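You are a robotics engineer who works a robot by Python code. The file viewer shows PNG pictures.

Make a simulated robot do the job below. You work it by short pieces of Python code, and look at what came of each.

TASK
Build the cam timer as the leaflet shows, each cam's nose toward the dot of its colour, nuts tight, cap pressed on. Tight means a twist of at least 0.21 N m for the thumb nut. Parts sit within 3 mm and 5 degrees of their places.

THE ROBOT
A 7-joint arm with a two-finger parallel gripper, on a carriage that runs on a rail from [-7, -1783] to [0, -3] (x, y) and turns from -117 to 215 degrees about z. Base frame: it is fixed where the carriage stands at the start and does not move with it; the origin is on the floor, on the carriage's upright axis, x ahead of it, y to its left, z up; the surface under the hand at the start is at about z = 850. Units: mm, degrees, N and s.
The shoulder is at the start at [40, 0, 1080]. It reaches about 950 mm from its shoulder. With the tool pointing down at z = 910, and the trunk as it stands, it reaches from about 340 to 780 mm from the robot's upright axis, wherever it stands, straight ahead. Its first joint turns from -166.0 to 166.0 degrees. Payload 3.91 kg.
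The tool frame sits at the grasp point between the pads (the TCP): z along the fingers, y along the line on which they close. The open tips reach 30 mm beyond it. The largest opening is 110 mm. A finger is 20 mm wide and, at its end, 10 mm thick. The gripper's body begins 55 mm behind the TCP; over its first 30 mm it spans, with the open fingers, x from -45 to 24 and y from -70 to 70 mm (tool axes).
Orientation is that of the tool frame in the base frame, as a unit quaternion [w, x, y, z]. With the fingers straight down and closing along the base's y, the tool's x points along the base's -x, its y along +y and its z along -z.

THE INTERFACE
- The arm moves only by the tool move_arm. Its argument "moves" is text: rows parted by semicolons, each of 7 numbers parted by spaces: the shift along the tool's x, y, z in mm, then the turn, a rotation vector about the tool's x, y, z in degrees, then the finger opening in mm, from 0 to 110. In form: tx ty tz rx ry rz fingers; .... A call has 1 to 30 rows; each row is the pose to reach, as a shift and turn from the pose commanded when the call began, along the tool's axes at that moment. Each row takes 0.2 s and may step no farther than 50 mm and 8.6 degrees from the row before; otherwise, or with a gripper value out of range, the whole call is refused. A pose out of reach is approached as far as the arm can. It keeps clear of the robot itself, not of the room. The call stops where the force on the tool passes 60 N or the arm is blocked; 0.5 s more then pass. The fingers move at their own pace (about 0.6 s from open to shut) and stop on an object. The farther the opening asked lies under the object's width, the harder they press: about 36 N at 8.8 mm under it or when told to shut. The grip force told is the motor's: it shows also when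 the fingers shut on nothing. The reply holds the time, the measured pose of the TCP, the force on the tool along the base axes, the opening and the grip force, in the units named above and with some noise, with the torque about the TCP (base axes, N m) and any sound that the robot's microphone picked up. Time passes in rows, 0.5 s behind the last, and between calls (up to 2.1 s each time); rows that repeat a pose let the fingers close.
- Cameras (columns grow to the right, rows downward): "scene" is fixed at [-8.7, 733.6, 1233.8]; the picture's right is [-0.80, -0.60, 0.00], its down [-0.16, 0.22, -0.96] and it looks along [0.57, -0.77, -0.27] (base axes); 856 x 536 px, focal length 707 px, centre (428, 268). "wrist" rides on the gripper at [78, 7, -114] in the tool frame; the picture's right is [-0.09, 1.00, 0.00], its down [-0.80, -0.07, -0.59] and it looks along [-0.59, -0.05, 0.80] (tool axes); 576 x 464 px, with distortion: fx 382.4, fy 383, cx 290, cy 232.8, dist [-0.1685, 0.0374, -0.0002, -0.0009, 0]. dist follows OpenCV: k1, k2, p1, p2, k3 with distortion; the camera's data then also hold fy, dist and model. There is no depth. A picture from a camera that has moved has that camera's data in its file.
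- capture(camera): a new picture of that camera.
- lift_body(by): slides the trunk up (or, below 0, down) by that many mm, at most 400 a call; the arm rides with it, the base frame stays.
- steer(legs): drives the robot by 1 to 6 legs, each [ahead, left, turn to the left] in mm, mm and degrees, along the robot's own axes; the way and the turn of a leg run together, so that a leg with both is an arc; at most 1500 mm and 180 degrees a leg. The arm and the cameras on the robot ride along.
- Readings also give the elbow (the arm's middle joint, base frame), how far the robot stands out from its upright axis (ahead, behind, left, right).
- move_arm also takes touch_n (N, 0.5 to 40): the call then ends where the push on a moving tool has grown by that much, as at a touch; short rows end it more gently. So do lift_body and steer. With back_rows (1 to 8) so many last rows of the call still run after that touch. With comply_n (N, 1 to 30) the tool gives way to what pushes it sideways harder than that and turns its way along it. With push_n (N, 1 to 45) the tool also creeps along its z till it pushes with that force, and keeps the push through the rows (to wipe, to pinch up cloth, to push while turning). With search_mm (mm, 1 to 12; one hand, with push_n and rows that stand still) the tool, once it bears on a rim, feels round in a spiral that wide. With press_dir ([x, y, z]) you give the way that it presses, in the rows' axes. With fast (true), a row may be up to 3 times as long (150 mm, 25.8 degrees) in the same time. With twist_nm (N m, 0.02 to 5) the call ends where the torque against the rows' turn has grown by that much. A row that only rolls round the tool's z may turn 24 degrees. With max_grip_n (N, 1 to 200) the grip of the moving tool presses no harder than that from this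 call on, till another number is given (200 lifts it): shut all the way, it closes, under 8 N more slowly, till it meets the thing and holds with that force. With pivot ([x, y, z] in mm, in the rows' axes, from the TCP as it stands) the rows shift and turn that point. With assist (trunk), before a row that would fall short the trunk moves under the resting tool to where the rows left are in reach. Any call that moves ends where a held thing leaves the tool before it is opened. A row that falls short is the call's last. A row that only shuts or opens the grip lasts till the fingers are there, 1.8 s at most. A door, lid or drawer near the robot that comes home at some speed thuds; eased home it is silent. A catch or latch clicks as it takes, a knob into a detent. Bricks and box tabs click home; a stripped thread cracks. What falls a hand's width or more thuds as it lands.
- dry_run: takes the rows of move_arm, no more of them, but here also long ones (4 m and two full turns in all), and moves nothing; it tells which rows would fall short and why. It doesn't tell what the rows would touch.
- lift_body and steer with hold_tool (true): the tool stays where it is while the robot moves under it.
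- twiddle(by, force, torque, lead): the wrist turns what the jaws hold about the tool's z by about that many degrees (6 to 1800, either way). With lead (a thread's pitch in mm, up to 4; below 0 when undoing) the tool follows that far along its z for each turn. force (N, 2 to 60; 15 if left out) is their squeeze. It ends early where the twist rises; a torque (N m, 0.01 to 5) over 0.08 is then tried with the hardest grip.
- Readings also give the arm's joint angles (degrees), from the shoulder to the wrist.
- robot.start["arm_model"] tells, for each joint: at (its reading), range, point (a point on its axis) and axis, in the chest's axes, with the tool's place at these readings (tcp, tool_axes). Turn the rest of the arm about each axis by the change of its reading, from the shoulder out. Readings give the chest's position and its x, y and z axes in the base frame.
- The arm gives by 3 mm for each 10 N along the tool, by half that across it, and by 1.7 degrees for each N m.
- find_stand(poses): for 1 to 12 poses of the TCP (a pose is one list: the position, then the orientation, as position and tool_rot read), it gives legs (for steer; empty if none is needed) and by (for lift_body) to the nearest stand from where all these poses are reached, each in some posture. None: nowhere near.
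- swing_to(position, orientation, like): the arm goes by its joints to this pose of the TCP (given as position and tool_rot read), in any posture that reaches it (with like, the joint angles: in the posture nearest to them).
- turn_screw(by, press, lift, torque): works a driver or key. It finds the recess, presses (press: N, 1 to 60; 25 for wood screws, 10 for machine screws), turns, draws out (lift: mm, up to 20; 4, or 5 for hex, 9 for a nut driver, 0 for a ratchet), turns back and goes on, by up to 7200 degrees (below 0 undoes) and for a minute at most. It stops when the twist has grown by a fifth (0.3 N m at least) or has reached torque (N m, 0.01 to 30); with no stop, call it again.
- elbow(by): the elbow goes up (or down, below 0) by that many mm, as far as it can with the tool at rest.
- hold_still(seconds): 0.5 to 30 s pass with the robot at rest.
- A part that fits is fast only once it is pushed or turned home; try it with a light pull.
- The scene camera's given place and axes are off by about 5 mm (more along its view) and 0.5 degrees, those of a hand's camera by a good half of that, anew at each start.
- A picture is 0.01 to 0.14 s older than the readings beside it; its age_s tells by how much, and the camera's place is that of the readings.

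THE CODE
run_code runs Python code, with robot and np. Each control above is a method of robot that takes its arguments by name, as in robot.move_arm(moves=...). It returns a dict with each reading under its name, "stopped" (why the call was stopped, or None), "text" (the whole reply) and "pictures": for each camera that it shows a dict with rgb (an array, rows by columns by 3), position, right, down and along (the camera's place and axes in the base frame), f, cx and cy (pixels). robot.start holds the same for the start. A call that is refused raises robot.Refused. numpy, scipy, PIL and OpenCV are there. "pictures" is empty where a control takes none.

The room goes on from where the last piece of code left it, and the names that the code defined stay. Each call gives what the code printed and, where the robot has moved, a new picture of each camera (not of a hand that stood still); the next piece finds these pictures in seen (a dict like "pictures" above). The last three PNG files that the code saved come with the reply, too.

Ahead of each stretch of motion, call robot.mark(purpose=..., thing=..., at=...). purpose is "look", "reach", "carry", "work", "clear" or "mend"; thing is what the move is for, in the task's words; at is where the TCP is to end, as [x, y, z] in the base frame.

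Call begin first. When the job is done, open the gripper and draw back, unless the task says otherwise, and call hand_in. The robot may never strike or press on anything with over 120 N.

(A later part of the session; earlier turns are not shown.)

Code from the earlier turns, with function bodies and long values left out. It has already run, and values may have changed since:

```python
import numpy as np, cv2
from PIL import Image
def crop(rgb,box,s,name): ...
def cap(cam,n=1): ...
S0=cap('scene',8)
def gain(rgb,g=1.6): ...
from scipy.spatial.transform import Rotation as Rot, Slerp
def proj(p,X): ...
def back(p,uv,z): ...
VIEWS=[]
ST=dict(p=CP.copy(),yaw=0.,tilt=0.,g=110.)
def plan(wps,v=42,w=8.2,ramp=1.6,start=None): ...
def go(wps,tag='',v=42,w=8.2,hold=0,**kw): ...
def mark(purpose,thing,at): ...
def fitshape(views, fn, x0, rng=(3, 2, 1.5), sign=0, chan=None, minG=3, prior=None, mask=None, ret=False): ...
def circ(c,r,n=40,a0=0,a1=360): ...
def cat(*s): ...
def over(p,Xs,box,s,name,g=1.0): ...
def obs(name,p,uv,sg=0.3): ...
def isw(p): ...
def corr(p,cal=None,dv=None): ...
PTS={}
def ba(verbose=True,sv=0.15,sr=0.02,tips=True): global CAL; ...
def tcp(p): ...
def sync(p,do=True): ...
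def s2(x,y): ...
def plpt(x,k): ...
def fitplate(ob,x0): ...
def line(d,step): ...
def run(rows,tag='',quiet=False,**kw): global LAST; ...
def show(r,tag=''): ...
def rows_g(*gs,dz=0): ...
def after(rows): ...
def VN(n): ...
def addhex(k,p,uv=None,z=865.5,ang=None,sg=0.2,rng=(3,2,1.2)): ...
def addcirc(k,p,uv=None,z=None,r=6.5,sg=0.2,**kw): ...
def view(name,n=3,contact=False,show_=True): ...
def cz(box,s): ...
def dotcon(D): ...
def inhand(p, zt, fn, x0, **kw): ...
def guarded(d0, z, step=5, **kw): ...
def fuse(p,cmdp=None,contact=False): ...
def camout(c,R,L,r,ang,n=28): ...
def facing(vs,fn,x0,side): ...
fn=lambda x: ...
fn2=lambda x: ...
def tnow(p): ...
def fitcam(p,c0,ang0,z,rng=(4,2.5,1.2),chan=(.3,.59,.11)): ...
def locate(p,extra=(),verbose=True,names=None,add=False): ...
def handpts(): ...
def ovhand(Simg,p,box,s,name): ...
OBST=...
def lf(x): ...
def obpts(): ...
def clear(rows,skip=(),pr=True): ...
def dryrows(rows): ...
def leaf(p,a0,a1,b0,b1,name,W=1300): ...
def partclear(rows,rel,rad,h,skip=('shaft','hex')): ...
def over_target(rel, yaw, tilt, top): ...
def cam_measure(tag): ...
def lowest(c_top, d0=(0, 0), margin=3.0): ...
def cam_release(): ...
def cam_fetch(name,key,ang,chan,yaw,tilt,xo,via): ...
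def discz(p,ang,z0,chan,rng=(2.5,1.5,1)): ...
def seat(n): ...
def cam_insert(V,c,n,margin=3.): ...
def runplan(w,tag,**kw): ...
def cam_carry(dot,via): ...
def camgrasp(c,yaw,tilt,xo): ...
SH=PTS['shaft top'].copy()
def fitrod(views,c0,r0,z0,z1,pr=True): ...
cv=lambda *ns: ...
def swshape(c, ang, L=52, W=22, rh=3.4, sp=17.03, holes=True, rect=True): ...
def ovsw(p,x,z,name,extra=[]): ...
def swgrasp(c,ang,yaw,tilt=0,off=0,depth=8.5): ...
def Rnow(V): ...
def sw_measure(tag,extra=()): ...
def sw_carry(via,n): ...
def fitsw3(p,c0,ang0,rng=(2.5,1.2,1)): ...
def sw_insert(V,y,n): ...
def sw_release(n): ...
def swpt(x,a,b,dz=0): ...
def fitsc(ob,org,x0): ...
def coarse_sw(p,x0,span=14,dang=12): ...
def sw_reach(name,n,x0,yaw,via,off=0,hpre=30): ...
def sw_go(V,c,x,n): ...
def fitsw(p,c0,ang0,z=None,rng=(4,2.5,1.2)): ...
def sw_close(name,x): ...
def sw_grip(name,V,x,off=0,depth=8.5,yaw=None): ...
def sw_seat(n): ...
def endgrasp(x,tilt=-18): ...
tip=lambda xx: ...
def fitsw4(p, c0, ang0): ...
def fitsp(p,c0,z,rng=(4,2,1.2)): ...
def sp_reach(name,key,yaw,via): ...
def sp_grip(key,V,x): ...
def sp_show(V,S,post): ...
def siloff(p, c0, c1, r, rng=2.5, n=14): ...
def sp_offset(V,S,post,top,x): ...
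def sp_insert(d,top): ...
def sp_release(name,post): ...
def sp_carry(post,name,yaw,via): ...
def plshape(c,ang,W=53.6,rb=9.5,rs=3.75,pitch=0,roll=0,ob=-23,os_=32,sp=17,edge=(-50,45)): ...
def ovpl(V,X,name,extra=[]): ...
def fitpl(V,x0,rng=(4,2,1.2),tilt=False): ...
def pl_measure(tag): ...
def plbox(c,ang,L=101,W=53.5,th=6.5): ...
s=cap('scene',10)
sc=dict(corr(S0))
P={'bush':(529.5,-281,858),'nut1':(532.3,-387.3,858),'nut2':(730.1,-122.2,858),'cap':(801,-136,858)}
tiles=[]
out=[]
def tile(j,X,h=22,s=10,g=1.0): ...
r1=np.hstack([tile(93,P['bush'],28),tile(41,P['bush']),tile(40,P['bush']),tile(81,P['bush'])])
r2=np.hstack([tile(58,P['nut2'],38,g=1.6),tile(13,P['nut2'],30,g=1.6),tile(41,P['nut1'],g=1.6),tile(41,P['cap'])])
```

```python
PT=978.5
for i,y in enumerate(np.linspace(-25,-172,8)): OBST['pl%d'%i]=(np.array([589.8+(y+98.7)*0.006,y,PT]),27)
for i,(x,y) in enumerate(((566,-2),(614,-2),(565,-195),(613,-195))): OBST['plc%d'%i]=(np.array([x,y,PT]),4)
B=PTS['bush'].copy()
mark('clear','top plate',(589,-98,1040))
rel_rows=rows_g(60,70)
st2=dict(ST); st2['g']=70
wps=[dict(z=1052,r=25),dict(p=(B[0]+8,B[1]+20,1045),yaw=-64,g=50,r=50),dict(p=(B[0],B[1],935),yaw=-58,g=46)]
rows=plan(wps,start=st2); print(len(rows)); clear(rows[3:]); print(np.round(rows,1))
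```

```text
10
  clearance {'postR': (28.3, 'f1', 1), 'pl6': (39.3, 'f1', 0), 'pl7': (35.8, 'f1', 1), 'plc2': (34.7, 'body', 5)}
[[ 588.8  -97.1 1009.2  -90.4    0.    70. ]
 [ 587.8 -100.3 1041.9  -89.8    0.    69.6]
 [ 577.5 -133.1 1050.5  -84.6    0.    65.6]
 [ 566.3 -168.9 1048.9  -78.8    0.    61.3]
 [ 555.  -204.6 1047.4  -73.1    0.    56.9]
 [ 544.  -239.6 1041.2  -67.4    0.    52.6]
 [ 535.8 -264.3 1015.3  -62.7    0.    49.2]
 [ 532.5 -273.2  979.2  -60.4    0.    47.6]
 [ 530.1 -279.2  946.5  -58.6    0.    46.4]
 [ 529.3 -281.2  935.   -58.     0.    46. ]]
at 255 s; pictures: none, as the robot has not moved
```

```python
mark('clear','top plate',(589,-98,1040))
r=run(rows_g(70,dz=2),'release')
mark('reach','brass bush',(B[0],B[1],888.5))
wps=[dict(z=1052,r=25),dict(p=(B[0]+8,B[1]+20,1045),yaw=-64,g=50,r=50),dict(p=(B[0],B[1],918),yaw=-58,g=44)]
rows=plan(wps); clear(rows[2:])
r=run(rows,'to bush')
V=view('bush_pre')
def fitbush(V,x0,z,rng=(5,3,1.5)):
    a=V['st']['yaw']
    f=lambda x:cat(circ((x[0],x[1],z),x[2],40),circ((x[0],x[1],z),x[3],30,a-85,a+85))
    x,i=fitshape([corr(V)],f,[x0[0],x0[1],5.4,13.5],rng=rng); return x,i,f
x,i,f=fitbush(V,B,B[2]); print(x,i)
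u,v=proj(corr(V),B)[0]; over(corr(V),[(f(x)[0],(255,0,255))],(int(u)-50,int(v)-50,int(u)+50,int(v)+50),9,'a.png')
s=cap('scene',6); crop(gain(s['rgb'],1.6),(365,225,490,310),12,'b.png')
```

```text
release t 256.1 pos [590.3, -98.9, 1001.6] cmd [588.8  -97.06 999.5 ] F [-0.3, -0.6, -0.3] M [-0.01, 0.01, 0.01] gap 69.6 0.0 q [-5.0, 34.7, -20.8, 91.1, 13.7, 56.7, 70.2]
  clearance {'postR': (29.4, 'f1', 1), 'rodf': (38.2, 'f1', 0), 'pl6': (39.3, 'f1', 1), 'pl7': (34.7, 'f1', 2), 'plc2': (31.8, 'body', 6)}
to bush t 258.5 pos [531.3, -284.7, 918.5] cmd [ 529.28 -281.24  918.  ] F [0.0, -0.8, -1.1] M [-0.05, 0.04, -0.01] gap 44.7 0.1 q [19.6, 41.8, -14.3, 92.0, 12.6, 47.6, 18.8]
  view bush_pre tcp [ 531.19 -284.65  918.4 ] cam-cmd [ 2.65 -4.89  0.49] read-cmd [ 2.02 -3.46  0.5 ] rot [-0.26  0.05  0.07]
[ 528.51 -281.03    5.47   13.93] (0.13, [70])
at 259 s; pictures: scene, wrist, a.png, b.png
```

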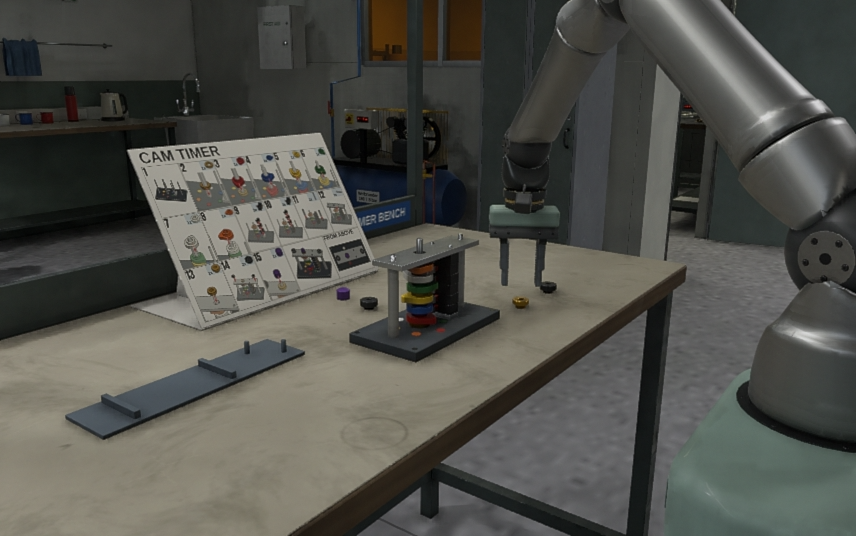

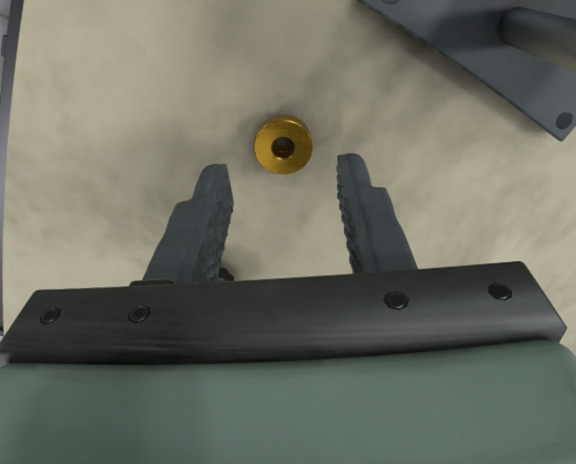

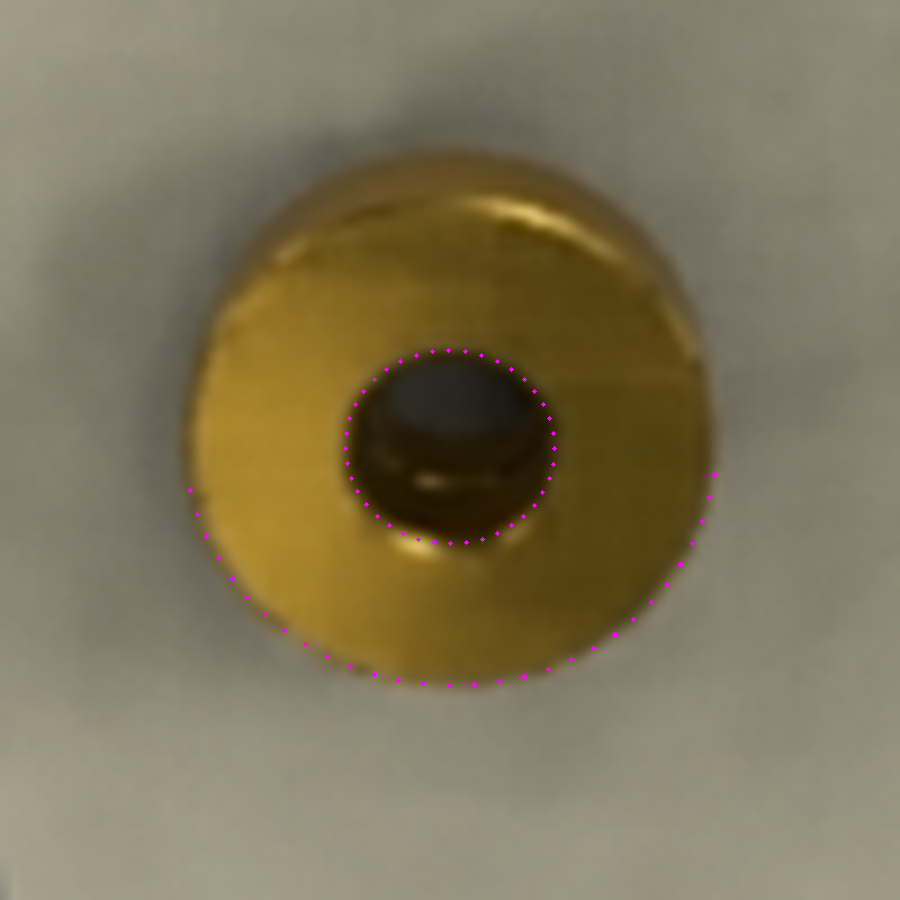

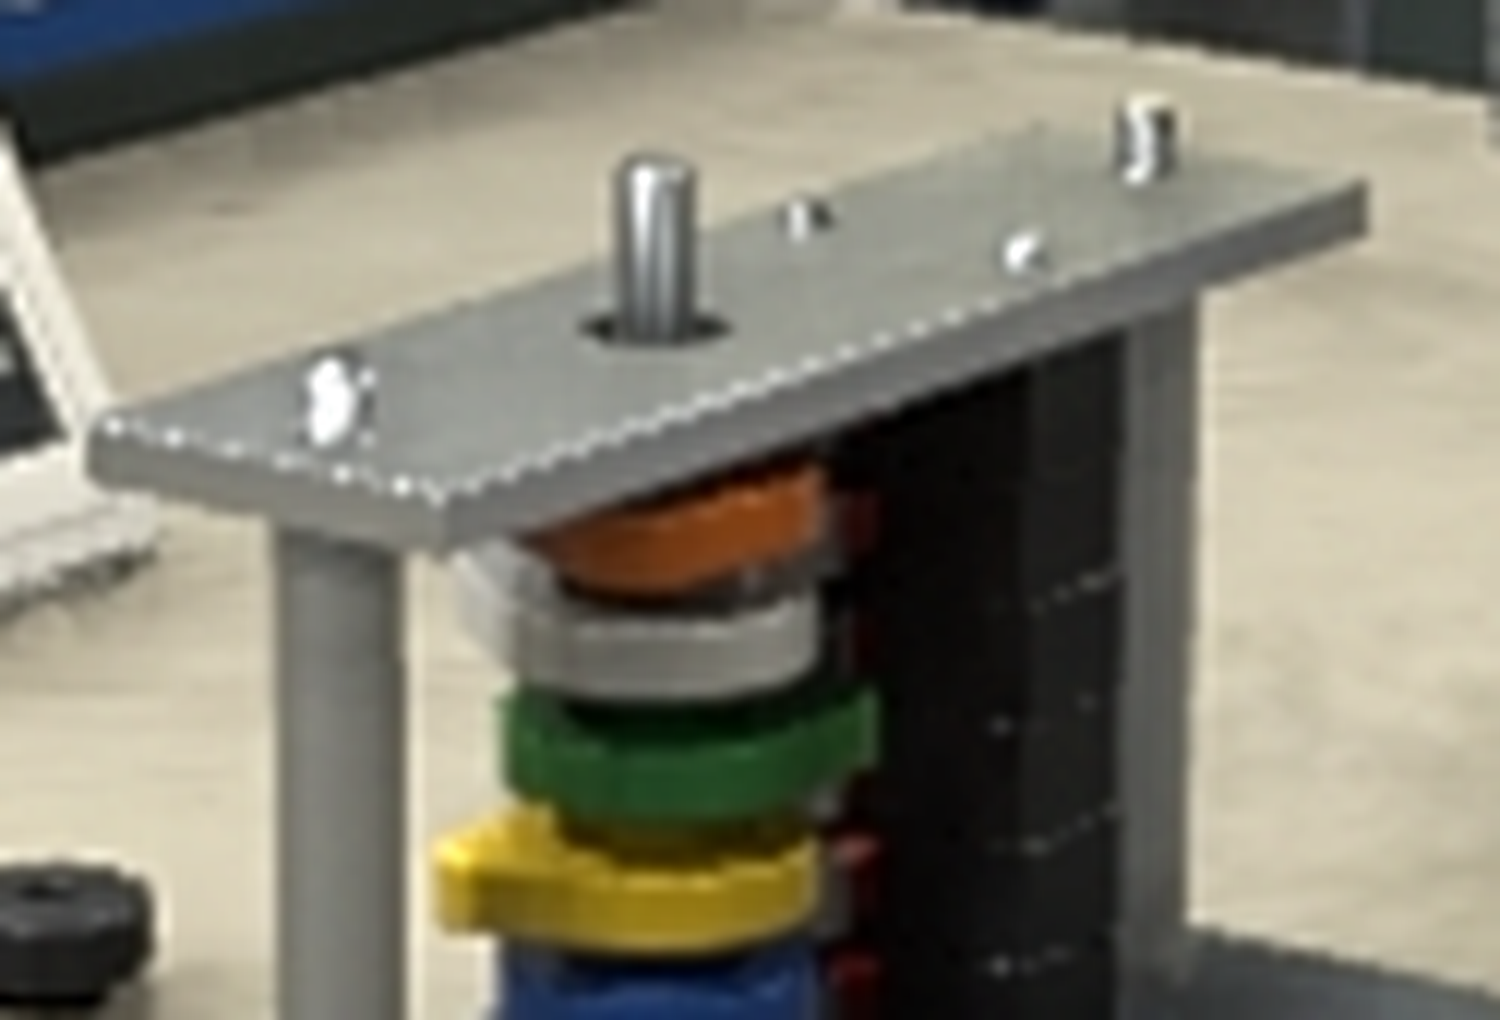

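```python
locate(V); x,i,f=fitbush(V,B,B[2]); print(x,i)
e=np.r_[x[:2],888.6]-tnow(V); print(e)
tgt=ST['p']+e*np.array([1,1,1])
r=go([dict(p=tgt+(0,0,12),r=6),dict(p=tgt,g=38)],'down',v=14)
V=view('bush_at'); x,i,f=fitbush(V,x,B[2]); rel=V['R'].T@(np.r_[x[:2],B[2]]-V['tcp']); print(x,i,rel)
u,v=proj(corr(V),B)[0]; over(corr(V),[(f(x)[0],(255,0,255))],(int(u)-80,int(v)-60,int(u)+80,int(v)+60),7,'a.png')
s=cap('scene',6); u,v=proj(sc,B)[0]; crop(gain(s['rgb'],1.6),(int(u)-30,int(v)-30,int(u)+30,int(v)+20),14,'b.png')
```

```text
located bush_pre ['scrD'] dv [ 0.26 -0.24  0.2  -0.01 -0.02 -0.01] rms 0.12 tcp [ 531.45 -284.89  918.6 ] err [ 2.17 -3.64  0.6 ]
[ 528.86 -281.41    5.48   13.95] (0.13, [70])
[ -2.58   3.48 -30.  ]
down t 260.0 pos [528.4, -278.4, 889.1] cmd [ 526.7  -277.76  888.  ] F [-0.8, -0.2, -0.5] M [-0.03, 0.0, 0.0] gap 38.1 0.1 q [19.8, 44.0, -13.6, 93.7, 13.4, 43.7, 18.5]
  view bush_at tcp [ 528.06 -278.94  889.02] cam-cmd [ 1.63 -2.24  1.4 ] read-cmd [ 1.7  -0.64  1.1 ] rot [-0.28 -0.08  0.  ]
[ 529.2  -280.44    5.36   13.99] (0.11, [70]) [-1.76  0.2  23.66]
at 260 s; pictures: scene, wrist, a.png, b.png
```

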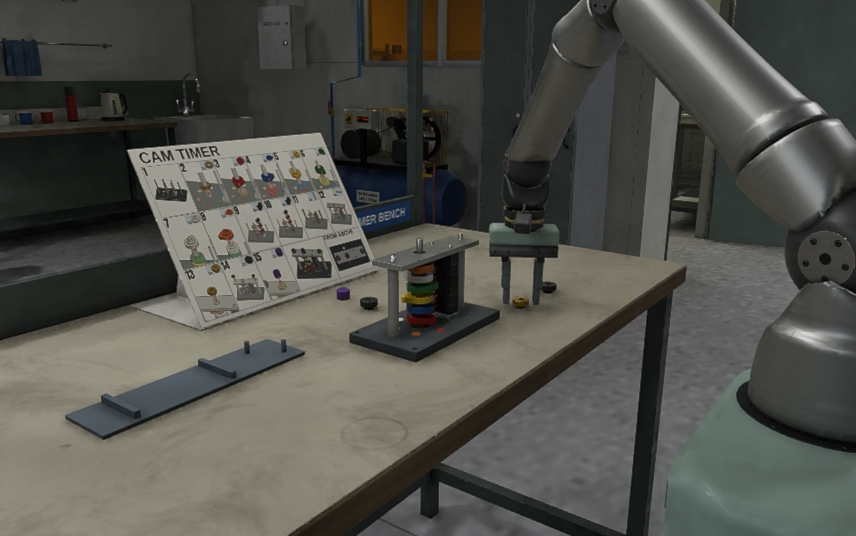

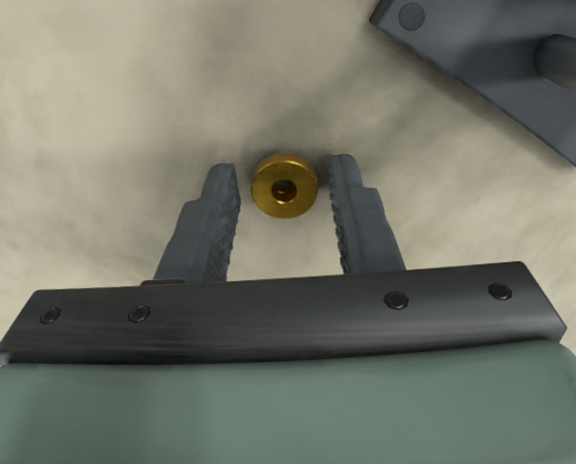

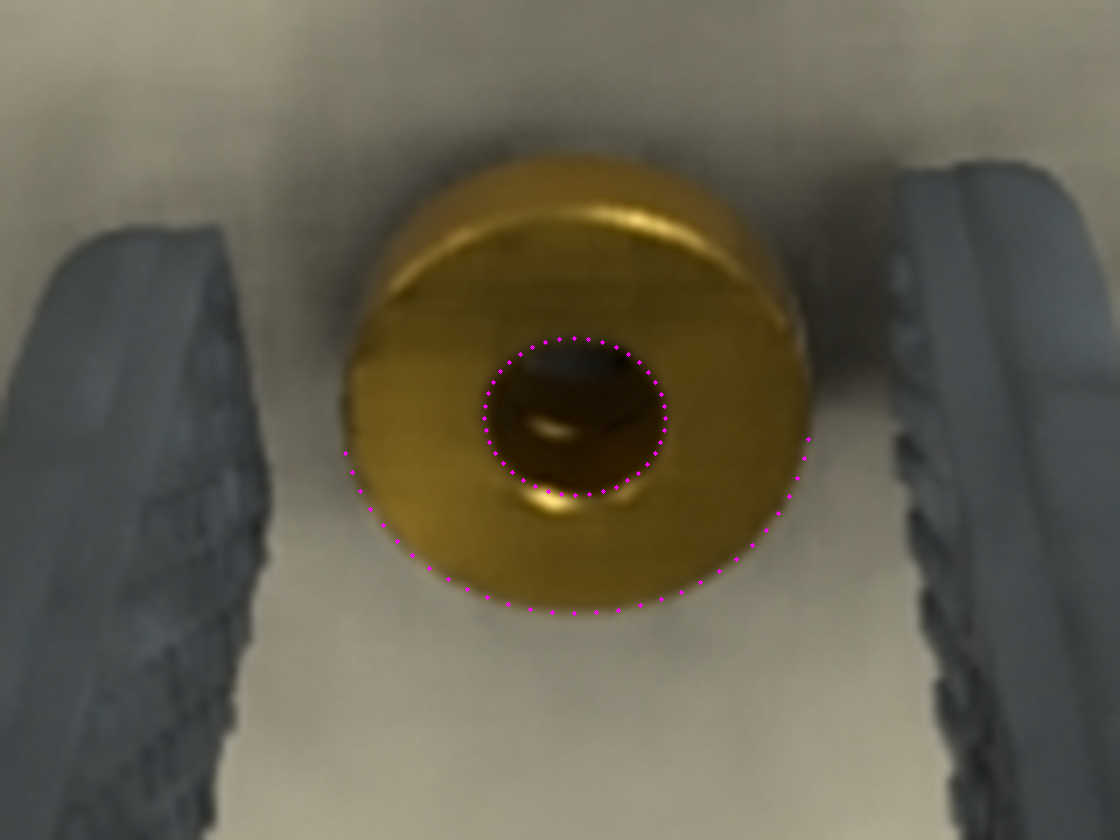

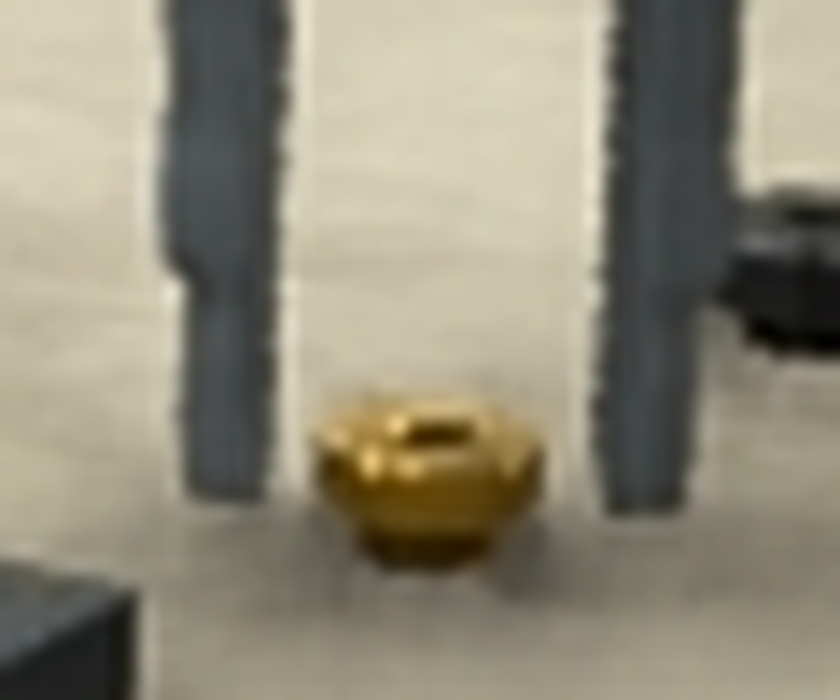

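```python
r=go([dict(d=(0.3,-0.6,-0.8),g=19)],'grip',max_grip_n=22,hold=1)
V=view('bush_grip'); x,i,f=fitbush(V,x,B[2]); rel=V['R'].T@(np.r_[x[:2],B[2]]-V['tcp']); print(x,i,rel)
BU=dict(rel=rel,x=x)
u,v=proj(corr(V),B)[0]; over(corr(V),[(f(x)[0],(255,0,255))],(int(u)-80,int(v)-60,int(u)+80,int(v)+60),7,'a.png')
# plan carry
yaw=-75; hov=over_target(rel,yaw,0,(SH[0],SH[1],SH[2]+15.4+6)); print(hov)
wps=[dict(z=1000,r=40),dict(p=(ST['p'][0]+6,ST['p'][1]+25,1062),yaw=-61,r=45),dict(p=hov+(0,0,16),yaw=yaw,r=12),dict(p=hov)]
rows=plan(wps); clear(rows); partclear(rows,rel,14,15.4,skip=()); print(np.round(rows,1))
```

```text
grip t 260.9 pos [529.1, -279.9, 889.4] cmd [ 527.   -278.36  887.2 ] F [0.0, 1.9, 2.5] M [0.03, 0.0, 0.05] gap 27.1 19.8 q [19.8, 44.1, -13.6, 93.5, 13.5, 43.8, 18.4]
  view bush_grip tcp [ 528.79 -279.85  888.59] cam-cmd [ 2.3  -2.1   1.22] read-cmd [ 2.1  -1.54  2.2 ] rot [-0.3  -0.23 -0.02]
[ 529.79 -281.11    5.34   13.92] (0.12, [70]) [-1.45  0.16 23.24]
[ 589.36  -74.27 1044.1 ]
  clearance {'shaft': (15.3, 'f1', 9), 'pl0': (37.1, 'f1', 9), 'pl1': (35.6, 'f2', 9), 'pl2': (35.6, 'f2', 9), 'pl3': (35.6, 'f2', 9), 'pl4': (35.6, 'f2', 9), 'pl5': (39.4, 'f2', 9), 'pl7': (36.6, 'body', 0), 'plc2': (30.1, 'body', 0)}
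  part clearance {'shaft': 6.0, 'hex': 36.5, 'postR': 37.2, 'stack': 35.5, 'pl0': 28.6, 'pl1': 27.0, 'pl2': 27.0, 'pl3': 27.0, 'pl4': 27.0, 'pl5': 30.1}
[[ 527.  -278.4  899.5  -58.     0.    19. ]
 [ 527.  -278.4  934.4  -58.     0.    19. ]
 [ 527.1 -278.   973.7  -58.     0.    19. ]
 [ 528.5 -272.  1012.5  -58.8    0.    19. ]
 [ 532.9 -255.2 1047.2  -60.6    0.    19. ]
 [ 543.3 -220.8 1061.2  -63.5    0.    19. ]
 [ 555.  -183.3 1061.3  -66.5    0.    19. ]
 [ 566.9 -145.8 1060.9  -69.4    0.    19. ]
 [ 578.7 -108.3 1060.5  -72.3    0.    19. ]
 [ 588.7  -76.2 1056.   -74.8    0.    19. ]
 [ 589.4  -74.3 1044.1  -75.     0.    19. ]]
at 261 s; pictures: scene, wrist, a.png
```

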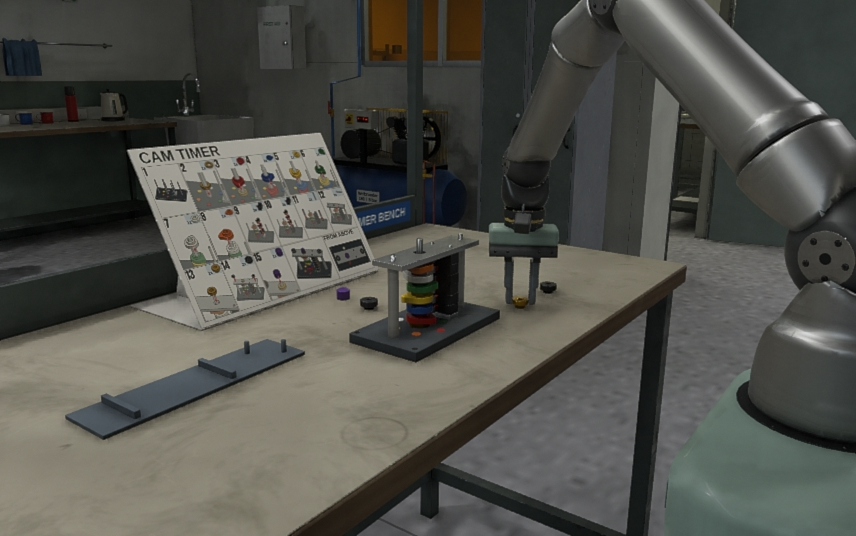

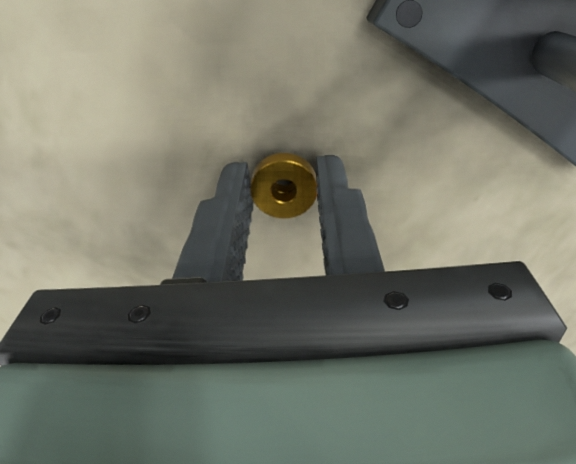

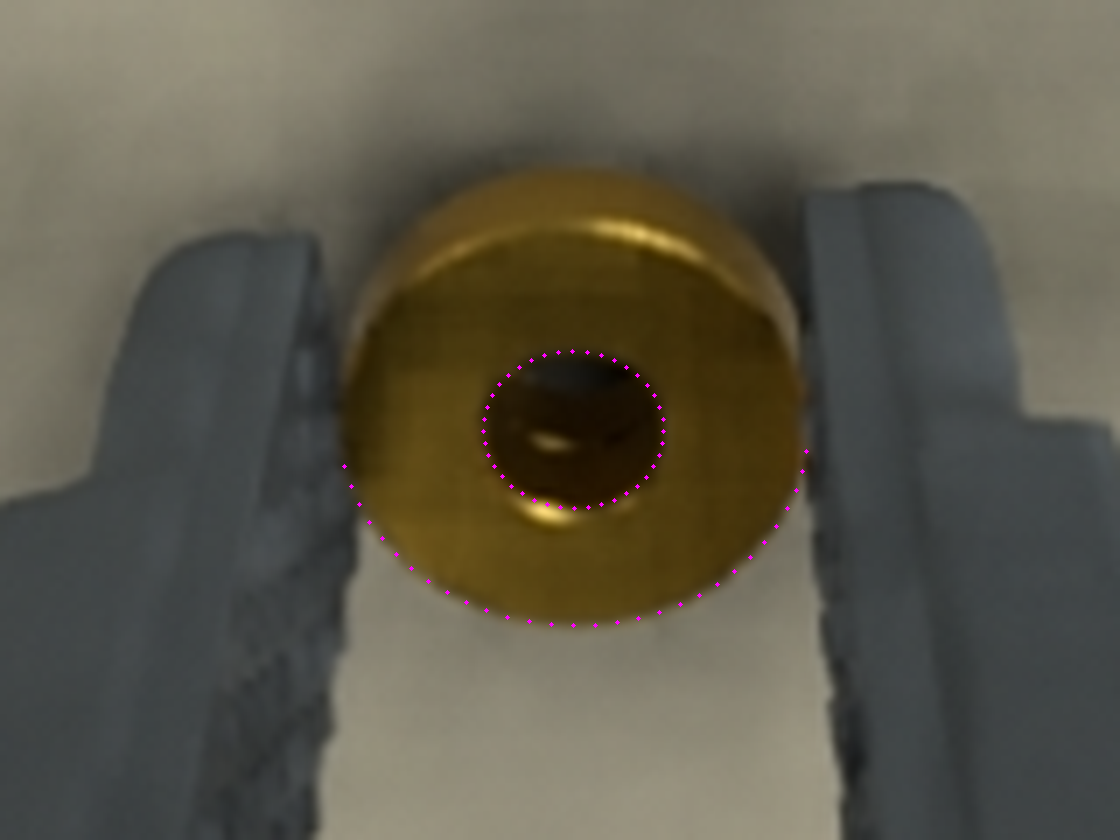

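```python
yaw=-50; hov=over_target(BU['rel'],yaw,0,(SH[0],SH[1],SH[2]+15.4+6))
mark('carry','brass bush',hov-(0,0,34))
wps=[dict(z=1000,r=40),dict(p=(ST['p'][0]+6,ST['p'][1]+25,1062),yaw=-57,r=45),dict(p=hov+(0,0,16),yaw=yaw,r=12),dict(p=hov)]
rows=plan(wps); clear(rows); partclear(rows,BU['rel'],14,15.4,skip=())
r=run(rows,'carry')
def bu_measure(tag):
    V=view('bush'+tag); locate(V); t=tnow(V); c=t+Rnow(V)@BU['rel']
    x,i,f=fitbush(V,c,c[2],rng=(2,1.2)); print('pred',c,'fit',x,i,'to pin',SH[:2]-x[:2])
    pc=corr(V)
    over(pc,[(f(x)[0],(255,0,255)),(circ((SH[0],SH[1],PT),9.5)[0],(0,255,0)),(circ(SH,4.9)[0],(255,0,0)),(circ((590.37,-13.54,988),4)[0],(255,0,0)),(circ((589.3,-183.7,988),4)[0],(255,0,0))],(200,20,400,240),5,'a.png'); return V,x
V,x=bu_measure('_over')
s=cap('scene',6); sc['rgb']=s['rgb']; crop(gain(s['rgb'],1.6),(395,205,445,265),16,'b.png')
```

```text
clearance {'shaft': (15.3, 'f1', 9), 'pl0': (35.7, 'f1', 9), 'pl1': (35.6, 'f1', 9), 'pl2': (35.6, 'f2', 9), 'pl3': (35.6, 'f2', 9), 'pl4': (35.6, 'f2', 9), 'pl5': (36.8, 'f2', 9), 'pl7': (36.6, 'body', 0), 'plc2': (30.1, 'body', 0)}
  part clearance {'shaft': 6.0, 'hex': 36.5, 'postR': 37.1, 'stack': 35.5, 'pl0': 28.6, 'pl1': 27.0, 'pl2': 27.0, 'pl3': 27.0, 'pl4': 27.0, 'pl5': 30.1}
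carry t 263.5 pos [590.6, -76.1, 1045.8] cmd [ 588.84  -74.62 1044.1 ] F [0.3, 0.8, -0.7] M [0.03, 0.01, 0.02] gap 27.1 20.0 q [-1.1, 30.3, -11.9, 89.0, 6.5, 61.3, 37.6]
  view bush_over tcp [ 590.62  -75.56 1045.09] cam-cmd [ 2.6  -0.83  0.72] read-cmd [ 1.76 -1.48  1.7 ] rot [-0.26 -0.03 -0.11]
  located bush_over ['red', 'scrC', 'nut2'] dv [ 0.29 -0.13  0.28 -0.02 -0.04  0.04] rms 0.21 tcp [ 590.91  -75.69 1045.36] err [ 2.07 -1.07  1.27]
pred [ 591.99  -76.81 1022.13] fit [592.34 -77.2    5.7   13.68] (0.18, [65]) to pin [-2.45  1.57]
at 264 s; pictures: scene, wrist, a.png, b.png
```

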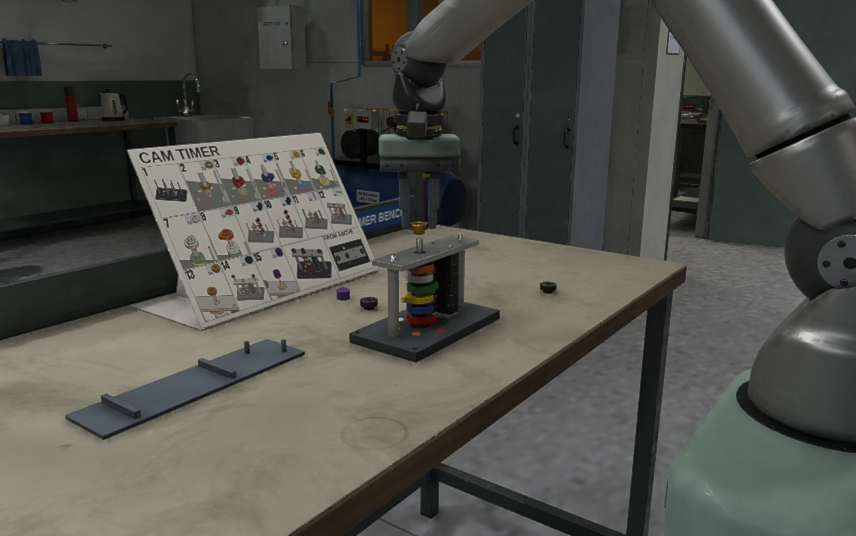

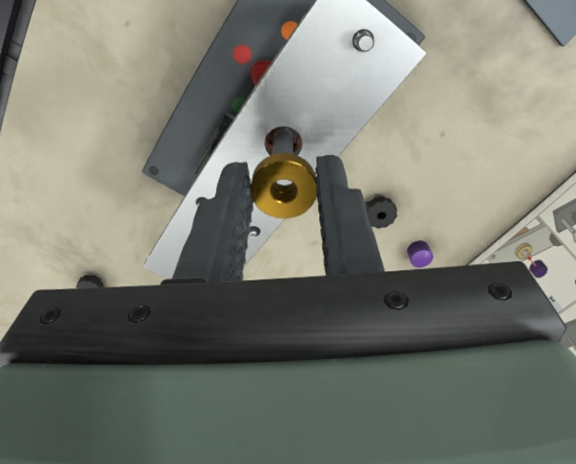

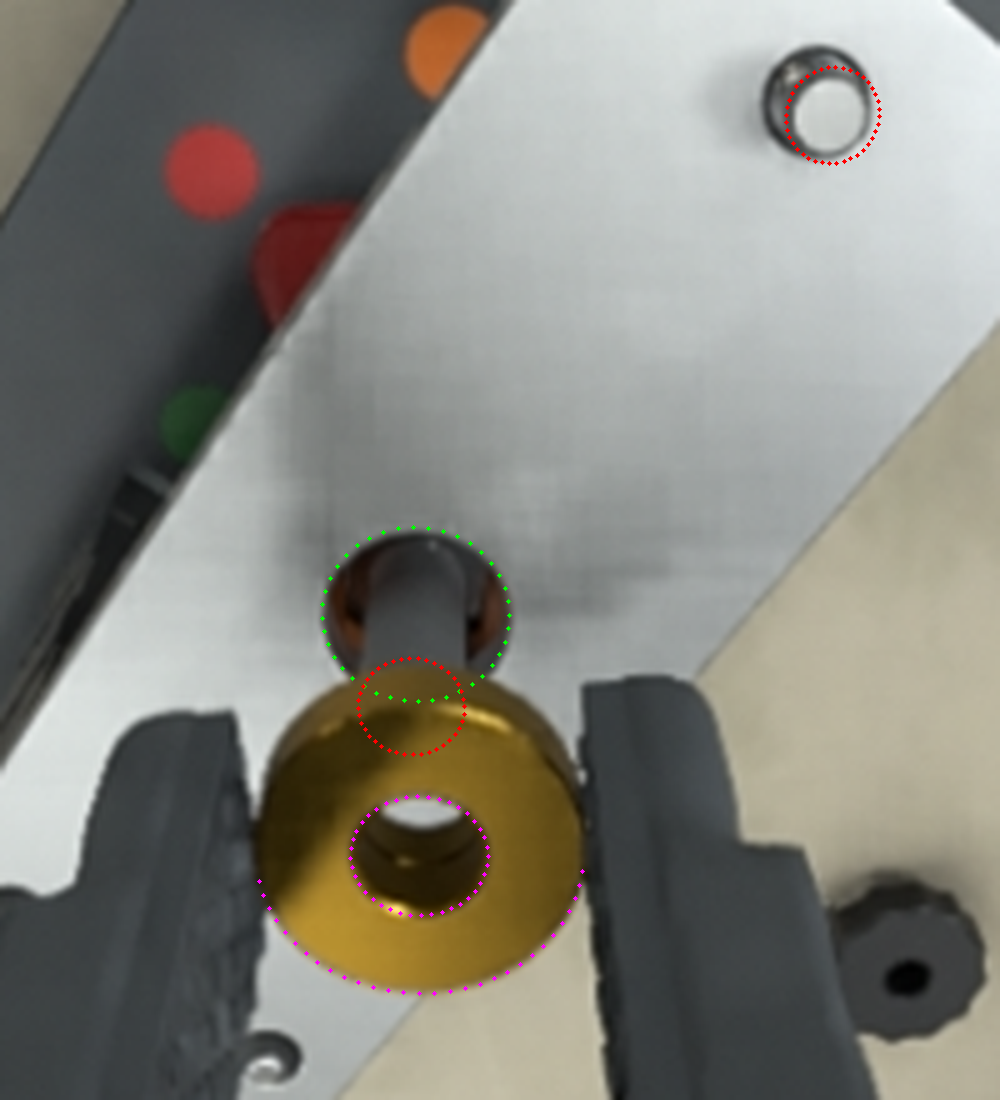

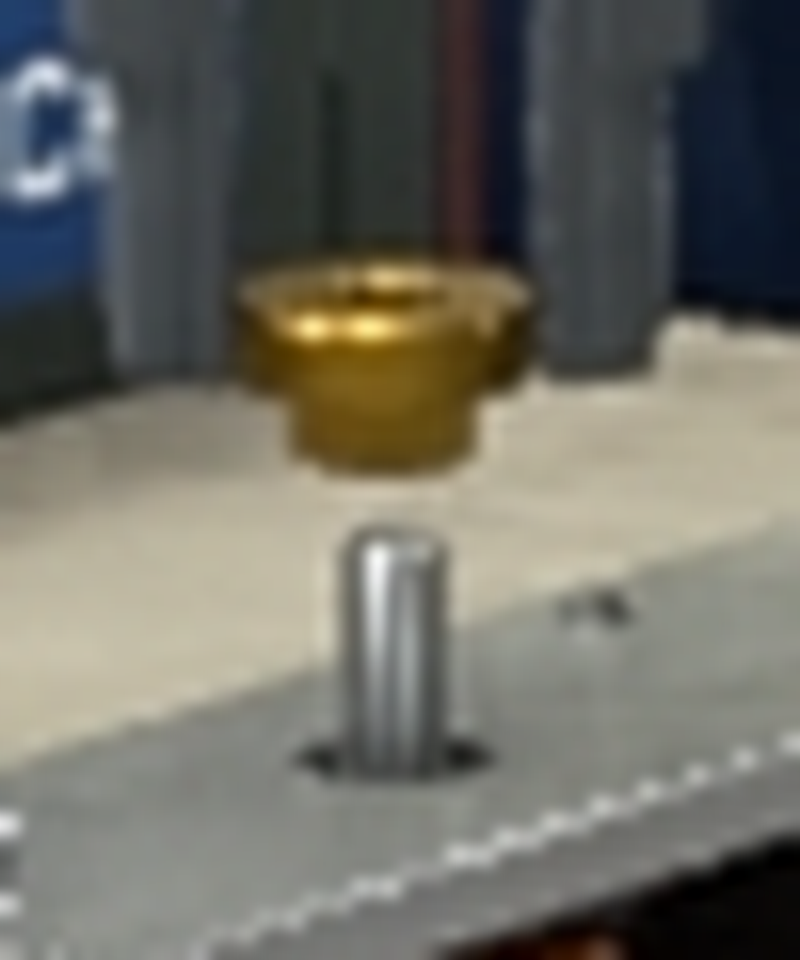

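```python
mark('carry','brass bush',(SH[0]-1,SH[1]+1,1010))
s0=np.r_[ST['p'],ST['yaw'],ST['tilt'],ST['g']]; d=np.array([-2.3,1.3,0,0,0,0])
rows=[]
for z in [1042.5,1040,1038,1036,1034,1030,1026,1022,1018.5,1016,1013.5,1011,1009,1007,1005]:
    x=s0+d; x[2]=z; rows.append(x)
r=run(np.array(rows),'bush down',touch_n=6)
print(ST); V,x=bu_measure('_low')
s=cap('scene',6); sc['rgb']=s['rgb']; crop(gain(s['rgb'],1.6),(395,205,445,265),16,'b.png')
```

```text
bush down t 267.1 pos [588.3, -73.3, 1010.5] cmd [ 586.54  -73.32 1010.3 ] F [-0.6, 0.6, 0.8] M [0.01, -0.01, -0.01] gap 27.1 20.4 q [-1.1, 32.1, -11.6, 92.0, 7.0, 56.5, 37.3]
   | stopped in row 15: the force on the tool changed by as much as was asked; the commanded pose now lies on the row's line, as far along as the tool got
{'p': array([ 586.54,  -73.32, 1010.3 ]), 'yaw': np.float64(-50.0), 'tilt': np.float64(0.0), 'g': np.float64(19.0)}
  view bush_low tcp [ 587.95  -73.86 1010.38] cam-cmd [ 1.7  -1.35 -0.01] read-cmd [1.76 0.02 0.2 ] rot [-0.24 -0.15 -0.06]
  located bush_low ['orange', 'red', 'scrC', 'nut2'] dv [ 0.01 -0.43  0.14 -0.04 -0.02  0.  ] rms 0.17 tcp [ 587.96  -74.3  1010.52] err [ 1.42 -0.98  0.22]
pred [589.08 -75.42 987.29] fit [589.25 -75.86   5.65  13.77] (0.18, [65]) to pin [0.63 0.24]
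at 267 s; pictures: scene, wrist, a.png, b.png
```

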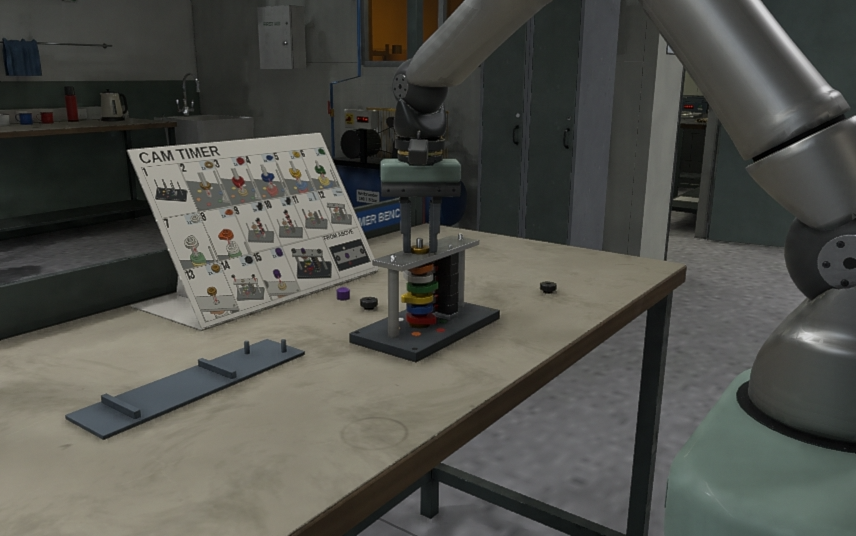

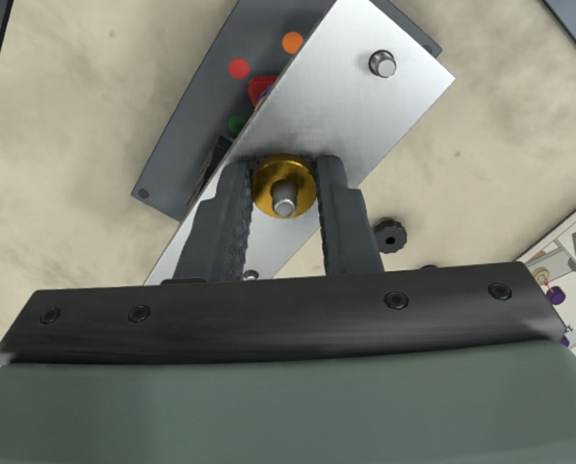

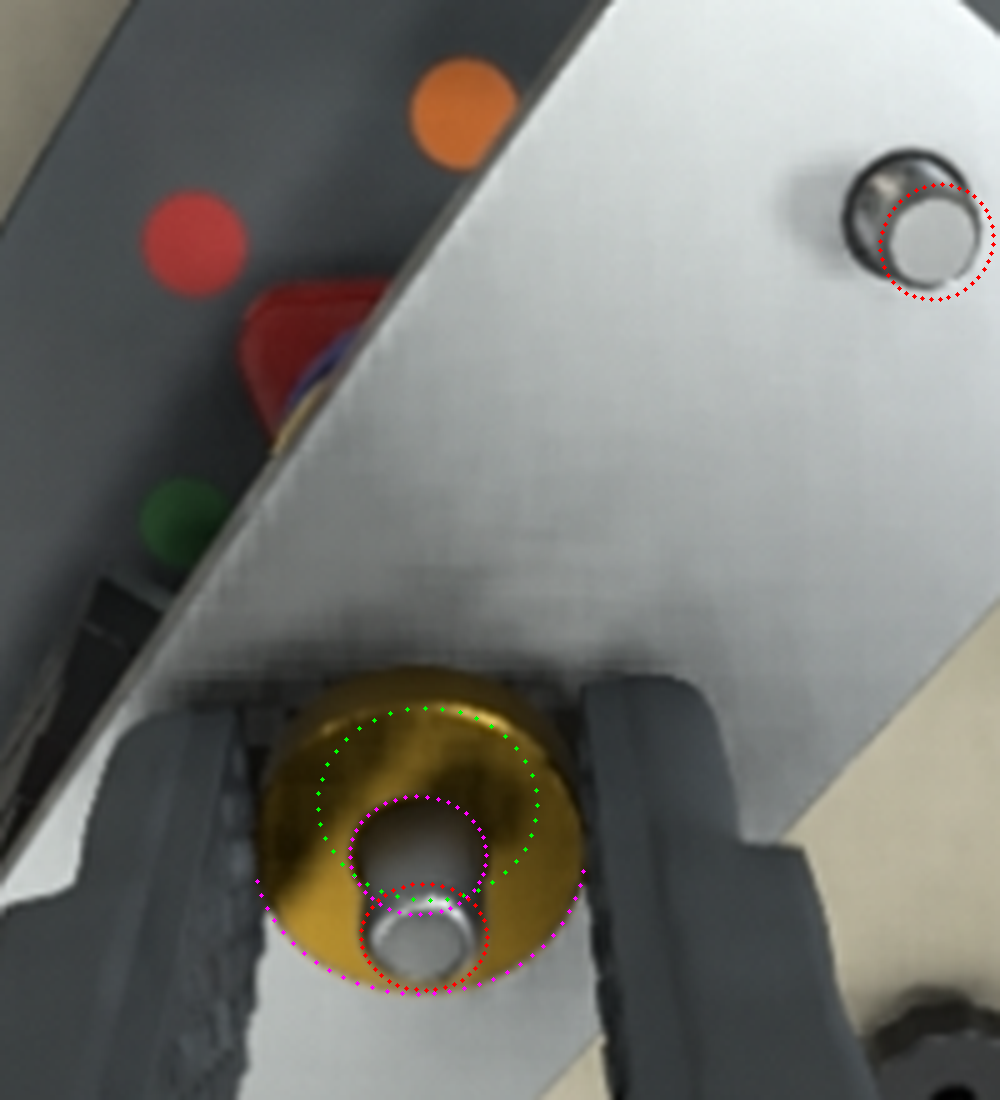

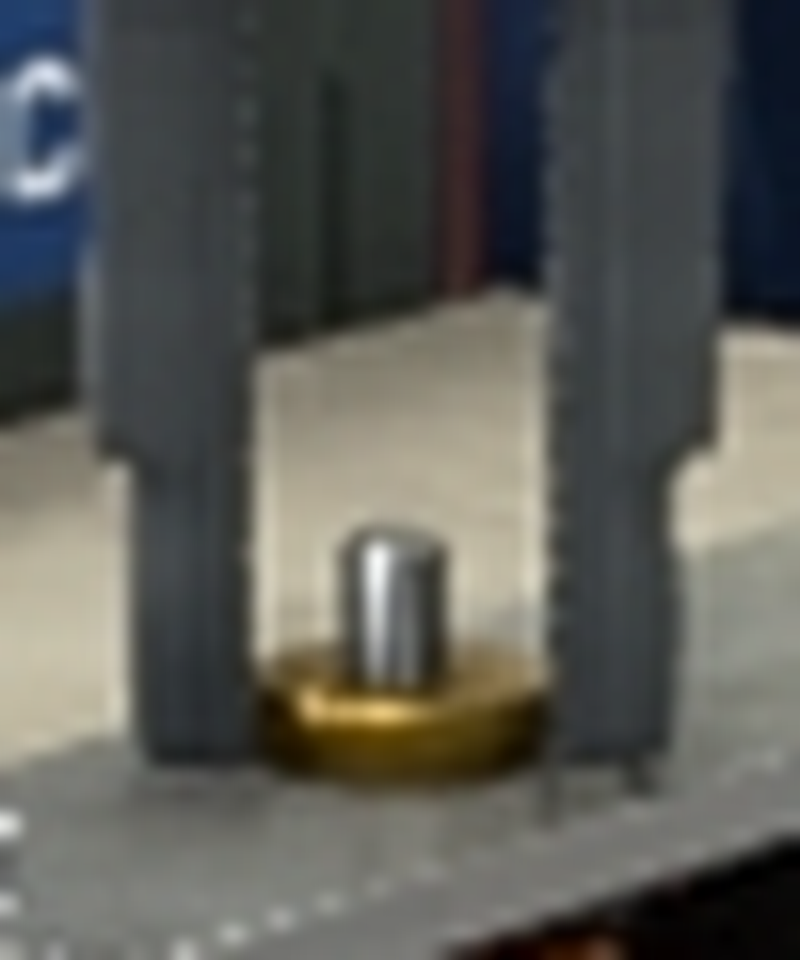

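```python
print([(j.get('range')) for j in robot.start['arm_model']['joints']] if 'joints' in robot.start['arm_model'] else robot.start['arm_model'])
OBST['bush']=(np.array([SH[0],SH[1],987.]),14)
N1=PTS['nut1'].copy(); N1[2]=866.6
st2=dict(ST); st2['g']=40
wps=[dict(z=1052,r=20),dict(p=(N1[0]+6,N1[1]+50,1040),yaw=20,g=46,r=70),dict(p=(N1[0],N1[1],916),yaw=50,g=44)]
rows=plan(wps,start=st2); clear(rows[1:]); print(np.round(rows,1))
```

```text
{'at': [4.62, 8.88, 0.65, 89.53, -0.11, 81.6, -3.96], 'range': [[-164.0, 164.0], [-84.0, 118.0], [-147.0, 147.0], [2.0, 147.0], [-164.0, 164.0], [-115.0, 115.0], [-172.0, 172.0]], 'point': [[40.0, 0.0, -160.0], [40.0, 0.0, 0.0], [57.5, -1.4, 112.6], [135.7, -7.3, 369.6], [254.9, -15.6, 390.2], [496.5, -32.3, 354.4], [496.5, -32.3, 284.4]], 'axis': [[0.0, 0.0, -1.0], [0.0805, 0.9968, 0.0], [0.1538, -0.0124, 0.988], [0.0693, 0.9976, 0.0018], [0.9869, -0.0683, -0.1462], [0.069, 0.9976, -0.0001], [-0.0002, -0.0001, -1.0]], 'slides': [False, False, False, False, False, False, False], 'tcp': [496.5, -32.3, 149.4], 'tool_axes': [[-1.0, -0.0001, 0.0002], [-0.0001, 1.0, -0.0001], [-0.0002, -0.0001, -1.0]]}
  clearance {'shaft': (20.8, 'f1', 0), 'postR': (28.9, 'f1', 4), 'rodn': (36.1, 'f1', 2), 'rodf': (37.8, 'f1', 2), 'pl4': (39.4, 'f1', 2), 'pl5': (38.5, 'f1', 3), 'pl6': (37.5, 'f1', 3), 'pl7': (36.7, 'f1', 4), 'plc2': (36.5, 'f1', 4), 'bush': (32.9, 'f1', 1)}
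[[ 586.5  -73.3 1023.   -50.     0.    40. ]
 [ 584.1  -86.2 1050.7  -46.6    0.    40.3]
 [ 578.5 -116.1 1050.1  -38.7    0.    41. ]
 [ 572.8 -145.9 1048.7  -30.7    0.    41.7]
 [ 567.2 -175.7 1047.3  -22.8    0.    42.3]
 [ 561.6 -205.5 1046.   -14.9    0.    43. ]
 [ 555.9 -235.3 1044.6   -7.     0.    43.7]
 [ 550.3 -265.1 1043.3    0.9    0.    44.4]
 [ 545.  -293.7 1039.5    8.8    0.    45. ]
 [ 540.5 -318.8 1029.4   16.8    0.    45.3]
 [ 536.9 -340.3 1012.3   24.7    0.    45.4]
 [ 534.3 -357.6  987.3   32.6    0.    45.1]
 [ 532.6 -371.1  955.3   40.5    0.    44.6]
 [ 531.2 -382.9  926.2   47.5    0.    44.2]
 [ 530.7 -387.   916.    50.     0.    44. ]]
at 267 s; pictures: none, as the robot has not moved
```

```python
mark('clear','brass bush',(ST['p'][0],ST['p'][1],1050))
r=run(rows_g(40,dz=1),'release')
mark('reach','thumb nut',(N1[0],N1[1],885.5))
wps=[dict(z=1054,r=20),dict(p=(N1[0]+6,N1[1]+50,1040),yaw=20,g=46,r=70),dict(p=(N1[0],N1[1],916),yaw=50,g=44)]
r=run(plan(wps),'to nut1')
def nutshape(c,ph,R=13.6,A=0.55,a0=None,n=72):
    th=np.radians(np.linspace(a0-95,a0+95,n)); rr=R+A*np.cos(12*(th-np.radians(ph)))
    return np.c_[c[0]+rr*np.cos(th),c[1]+rr*np.sin(th),np.full(n,c[2])],np.c_[np.cos(th),np.sin(th),np.zeros(n)]
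def fitnut(V,x0,z,rng=(5,3,1.5),**kw):
    f=lambda x:circ((x[0],x[1],z),x[2],40)
    x,i=fitshape([corr(V)],f,[x0[0],x0[1],4.1],rng=rng,minG=1.0,**kw); return x,i,f
V=view('n1_pre',n=5); locate(V)
pc=corr(V); u,v=proj(pc,N1)[0]
x,i,f=fitnut(V,N1,N1[2]); print(x,i)
over(pc,[(f(x)[0],(255,0,255)),(circ((x[0],x[1],N1[2]),14)[0],(0,255,0))],(int(u)-50,int(v)-50,int(u)+50,int(v)+50),9,'a.png',1.8)
s=cap('scene',6); crop(gain(s['rgb'],1.6),(365,225,490,310),12,'b.png')
```

```text
release t 267.7 pos [587.4, -75.4, 1011.6] cmd [ 586.54  -73.32 1011.3 ] F [-1.1, 0.0, 0.6] M [-0.05, 0.02, -0.01] gap 39.8 0.2 q [-1.0, 31.9, -11.6, 92.1, 7.0, 56.5, 37.2]
to nut1 t 271.3 pos [533.5, -389.3, 916.1] cmd [ 530.74 -386.98  916.  ] F [-0.2, -1.2, -0.1] M [-0.03, 0.0, -0.02] gap 44.1 0.0 q [41.7, 49.0, 6.1, 76.9, -5.7, 54.0, -84.7]
  view n1_pre tcp [ 533.12 -388.45  916.49] cam-cmd [ 3.08 -1.28  1.11] read-cmd [ 2.76 -2.32  0.1 ] rot [-0.34 -0.34  0.26]
  no landmarks
[ 531.63 -387.4     4.58] (0.12, [40])
at 271 s; pictures: scene, wrist, a.png, b.png
```

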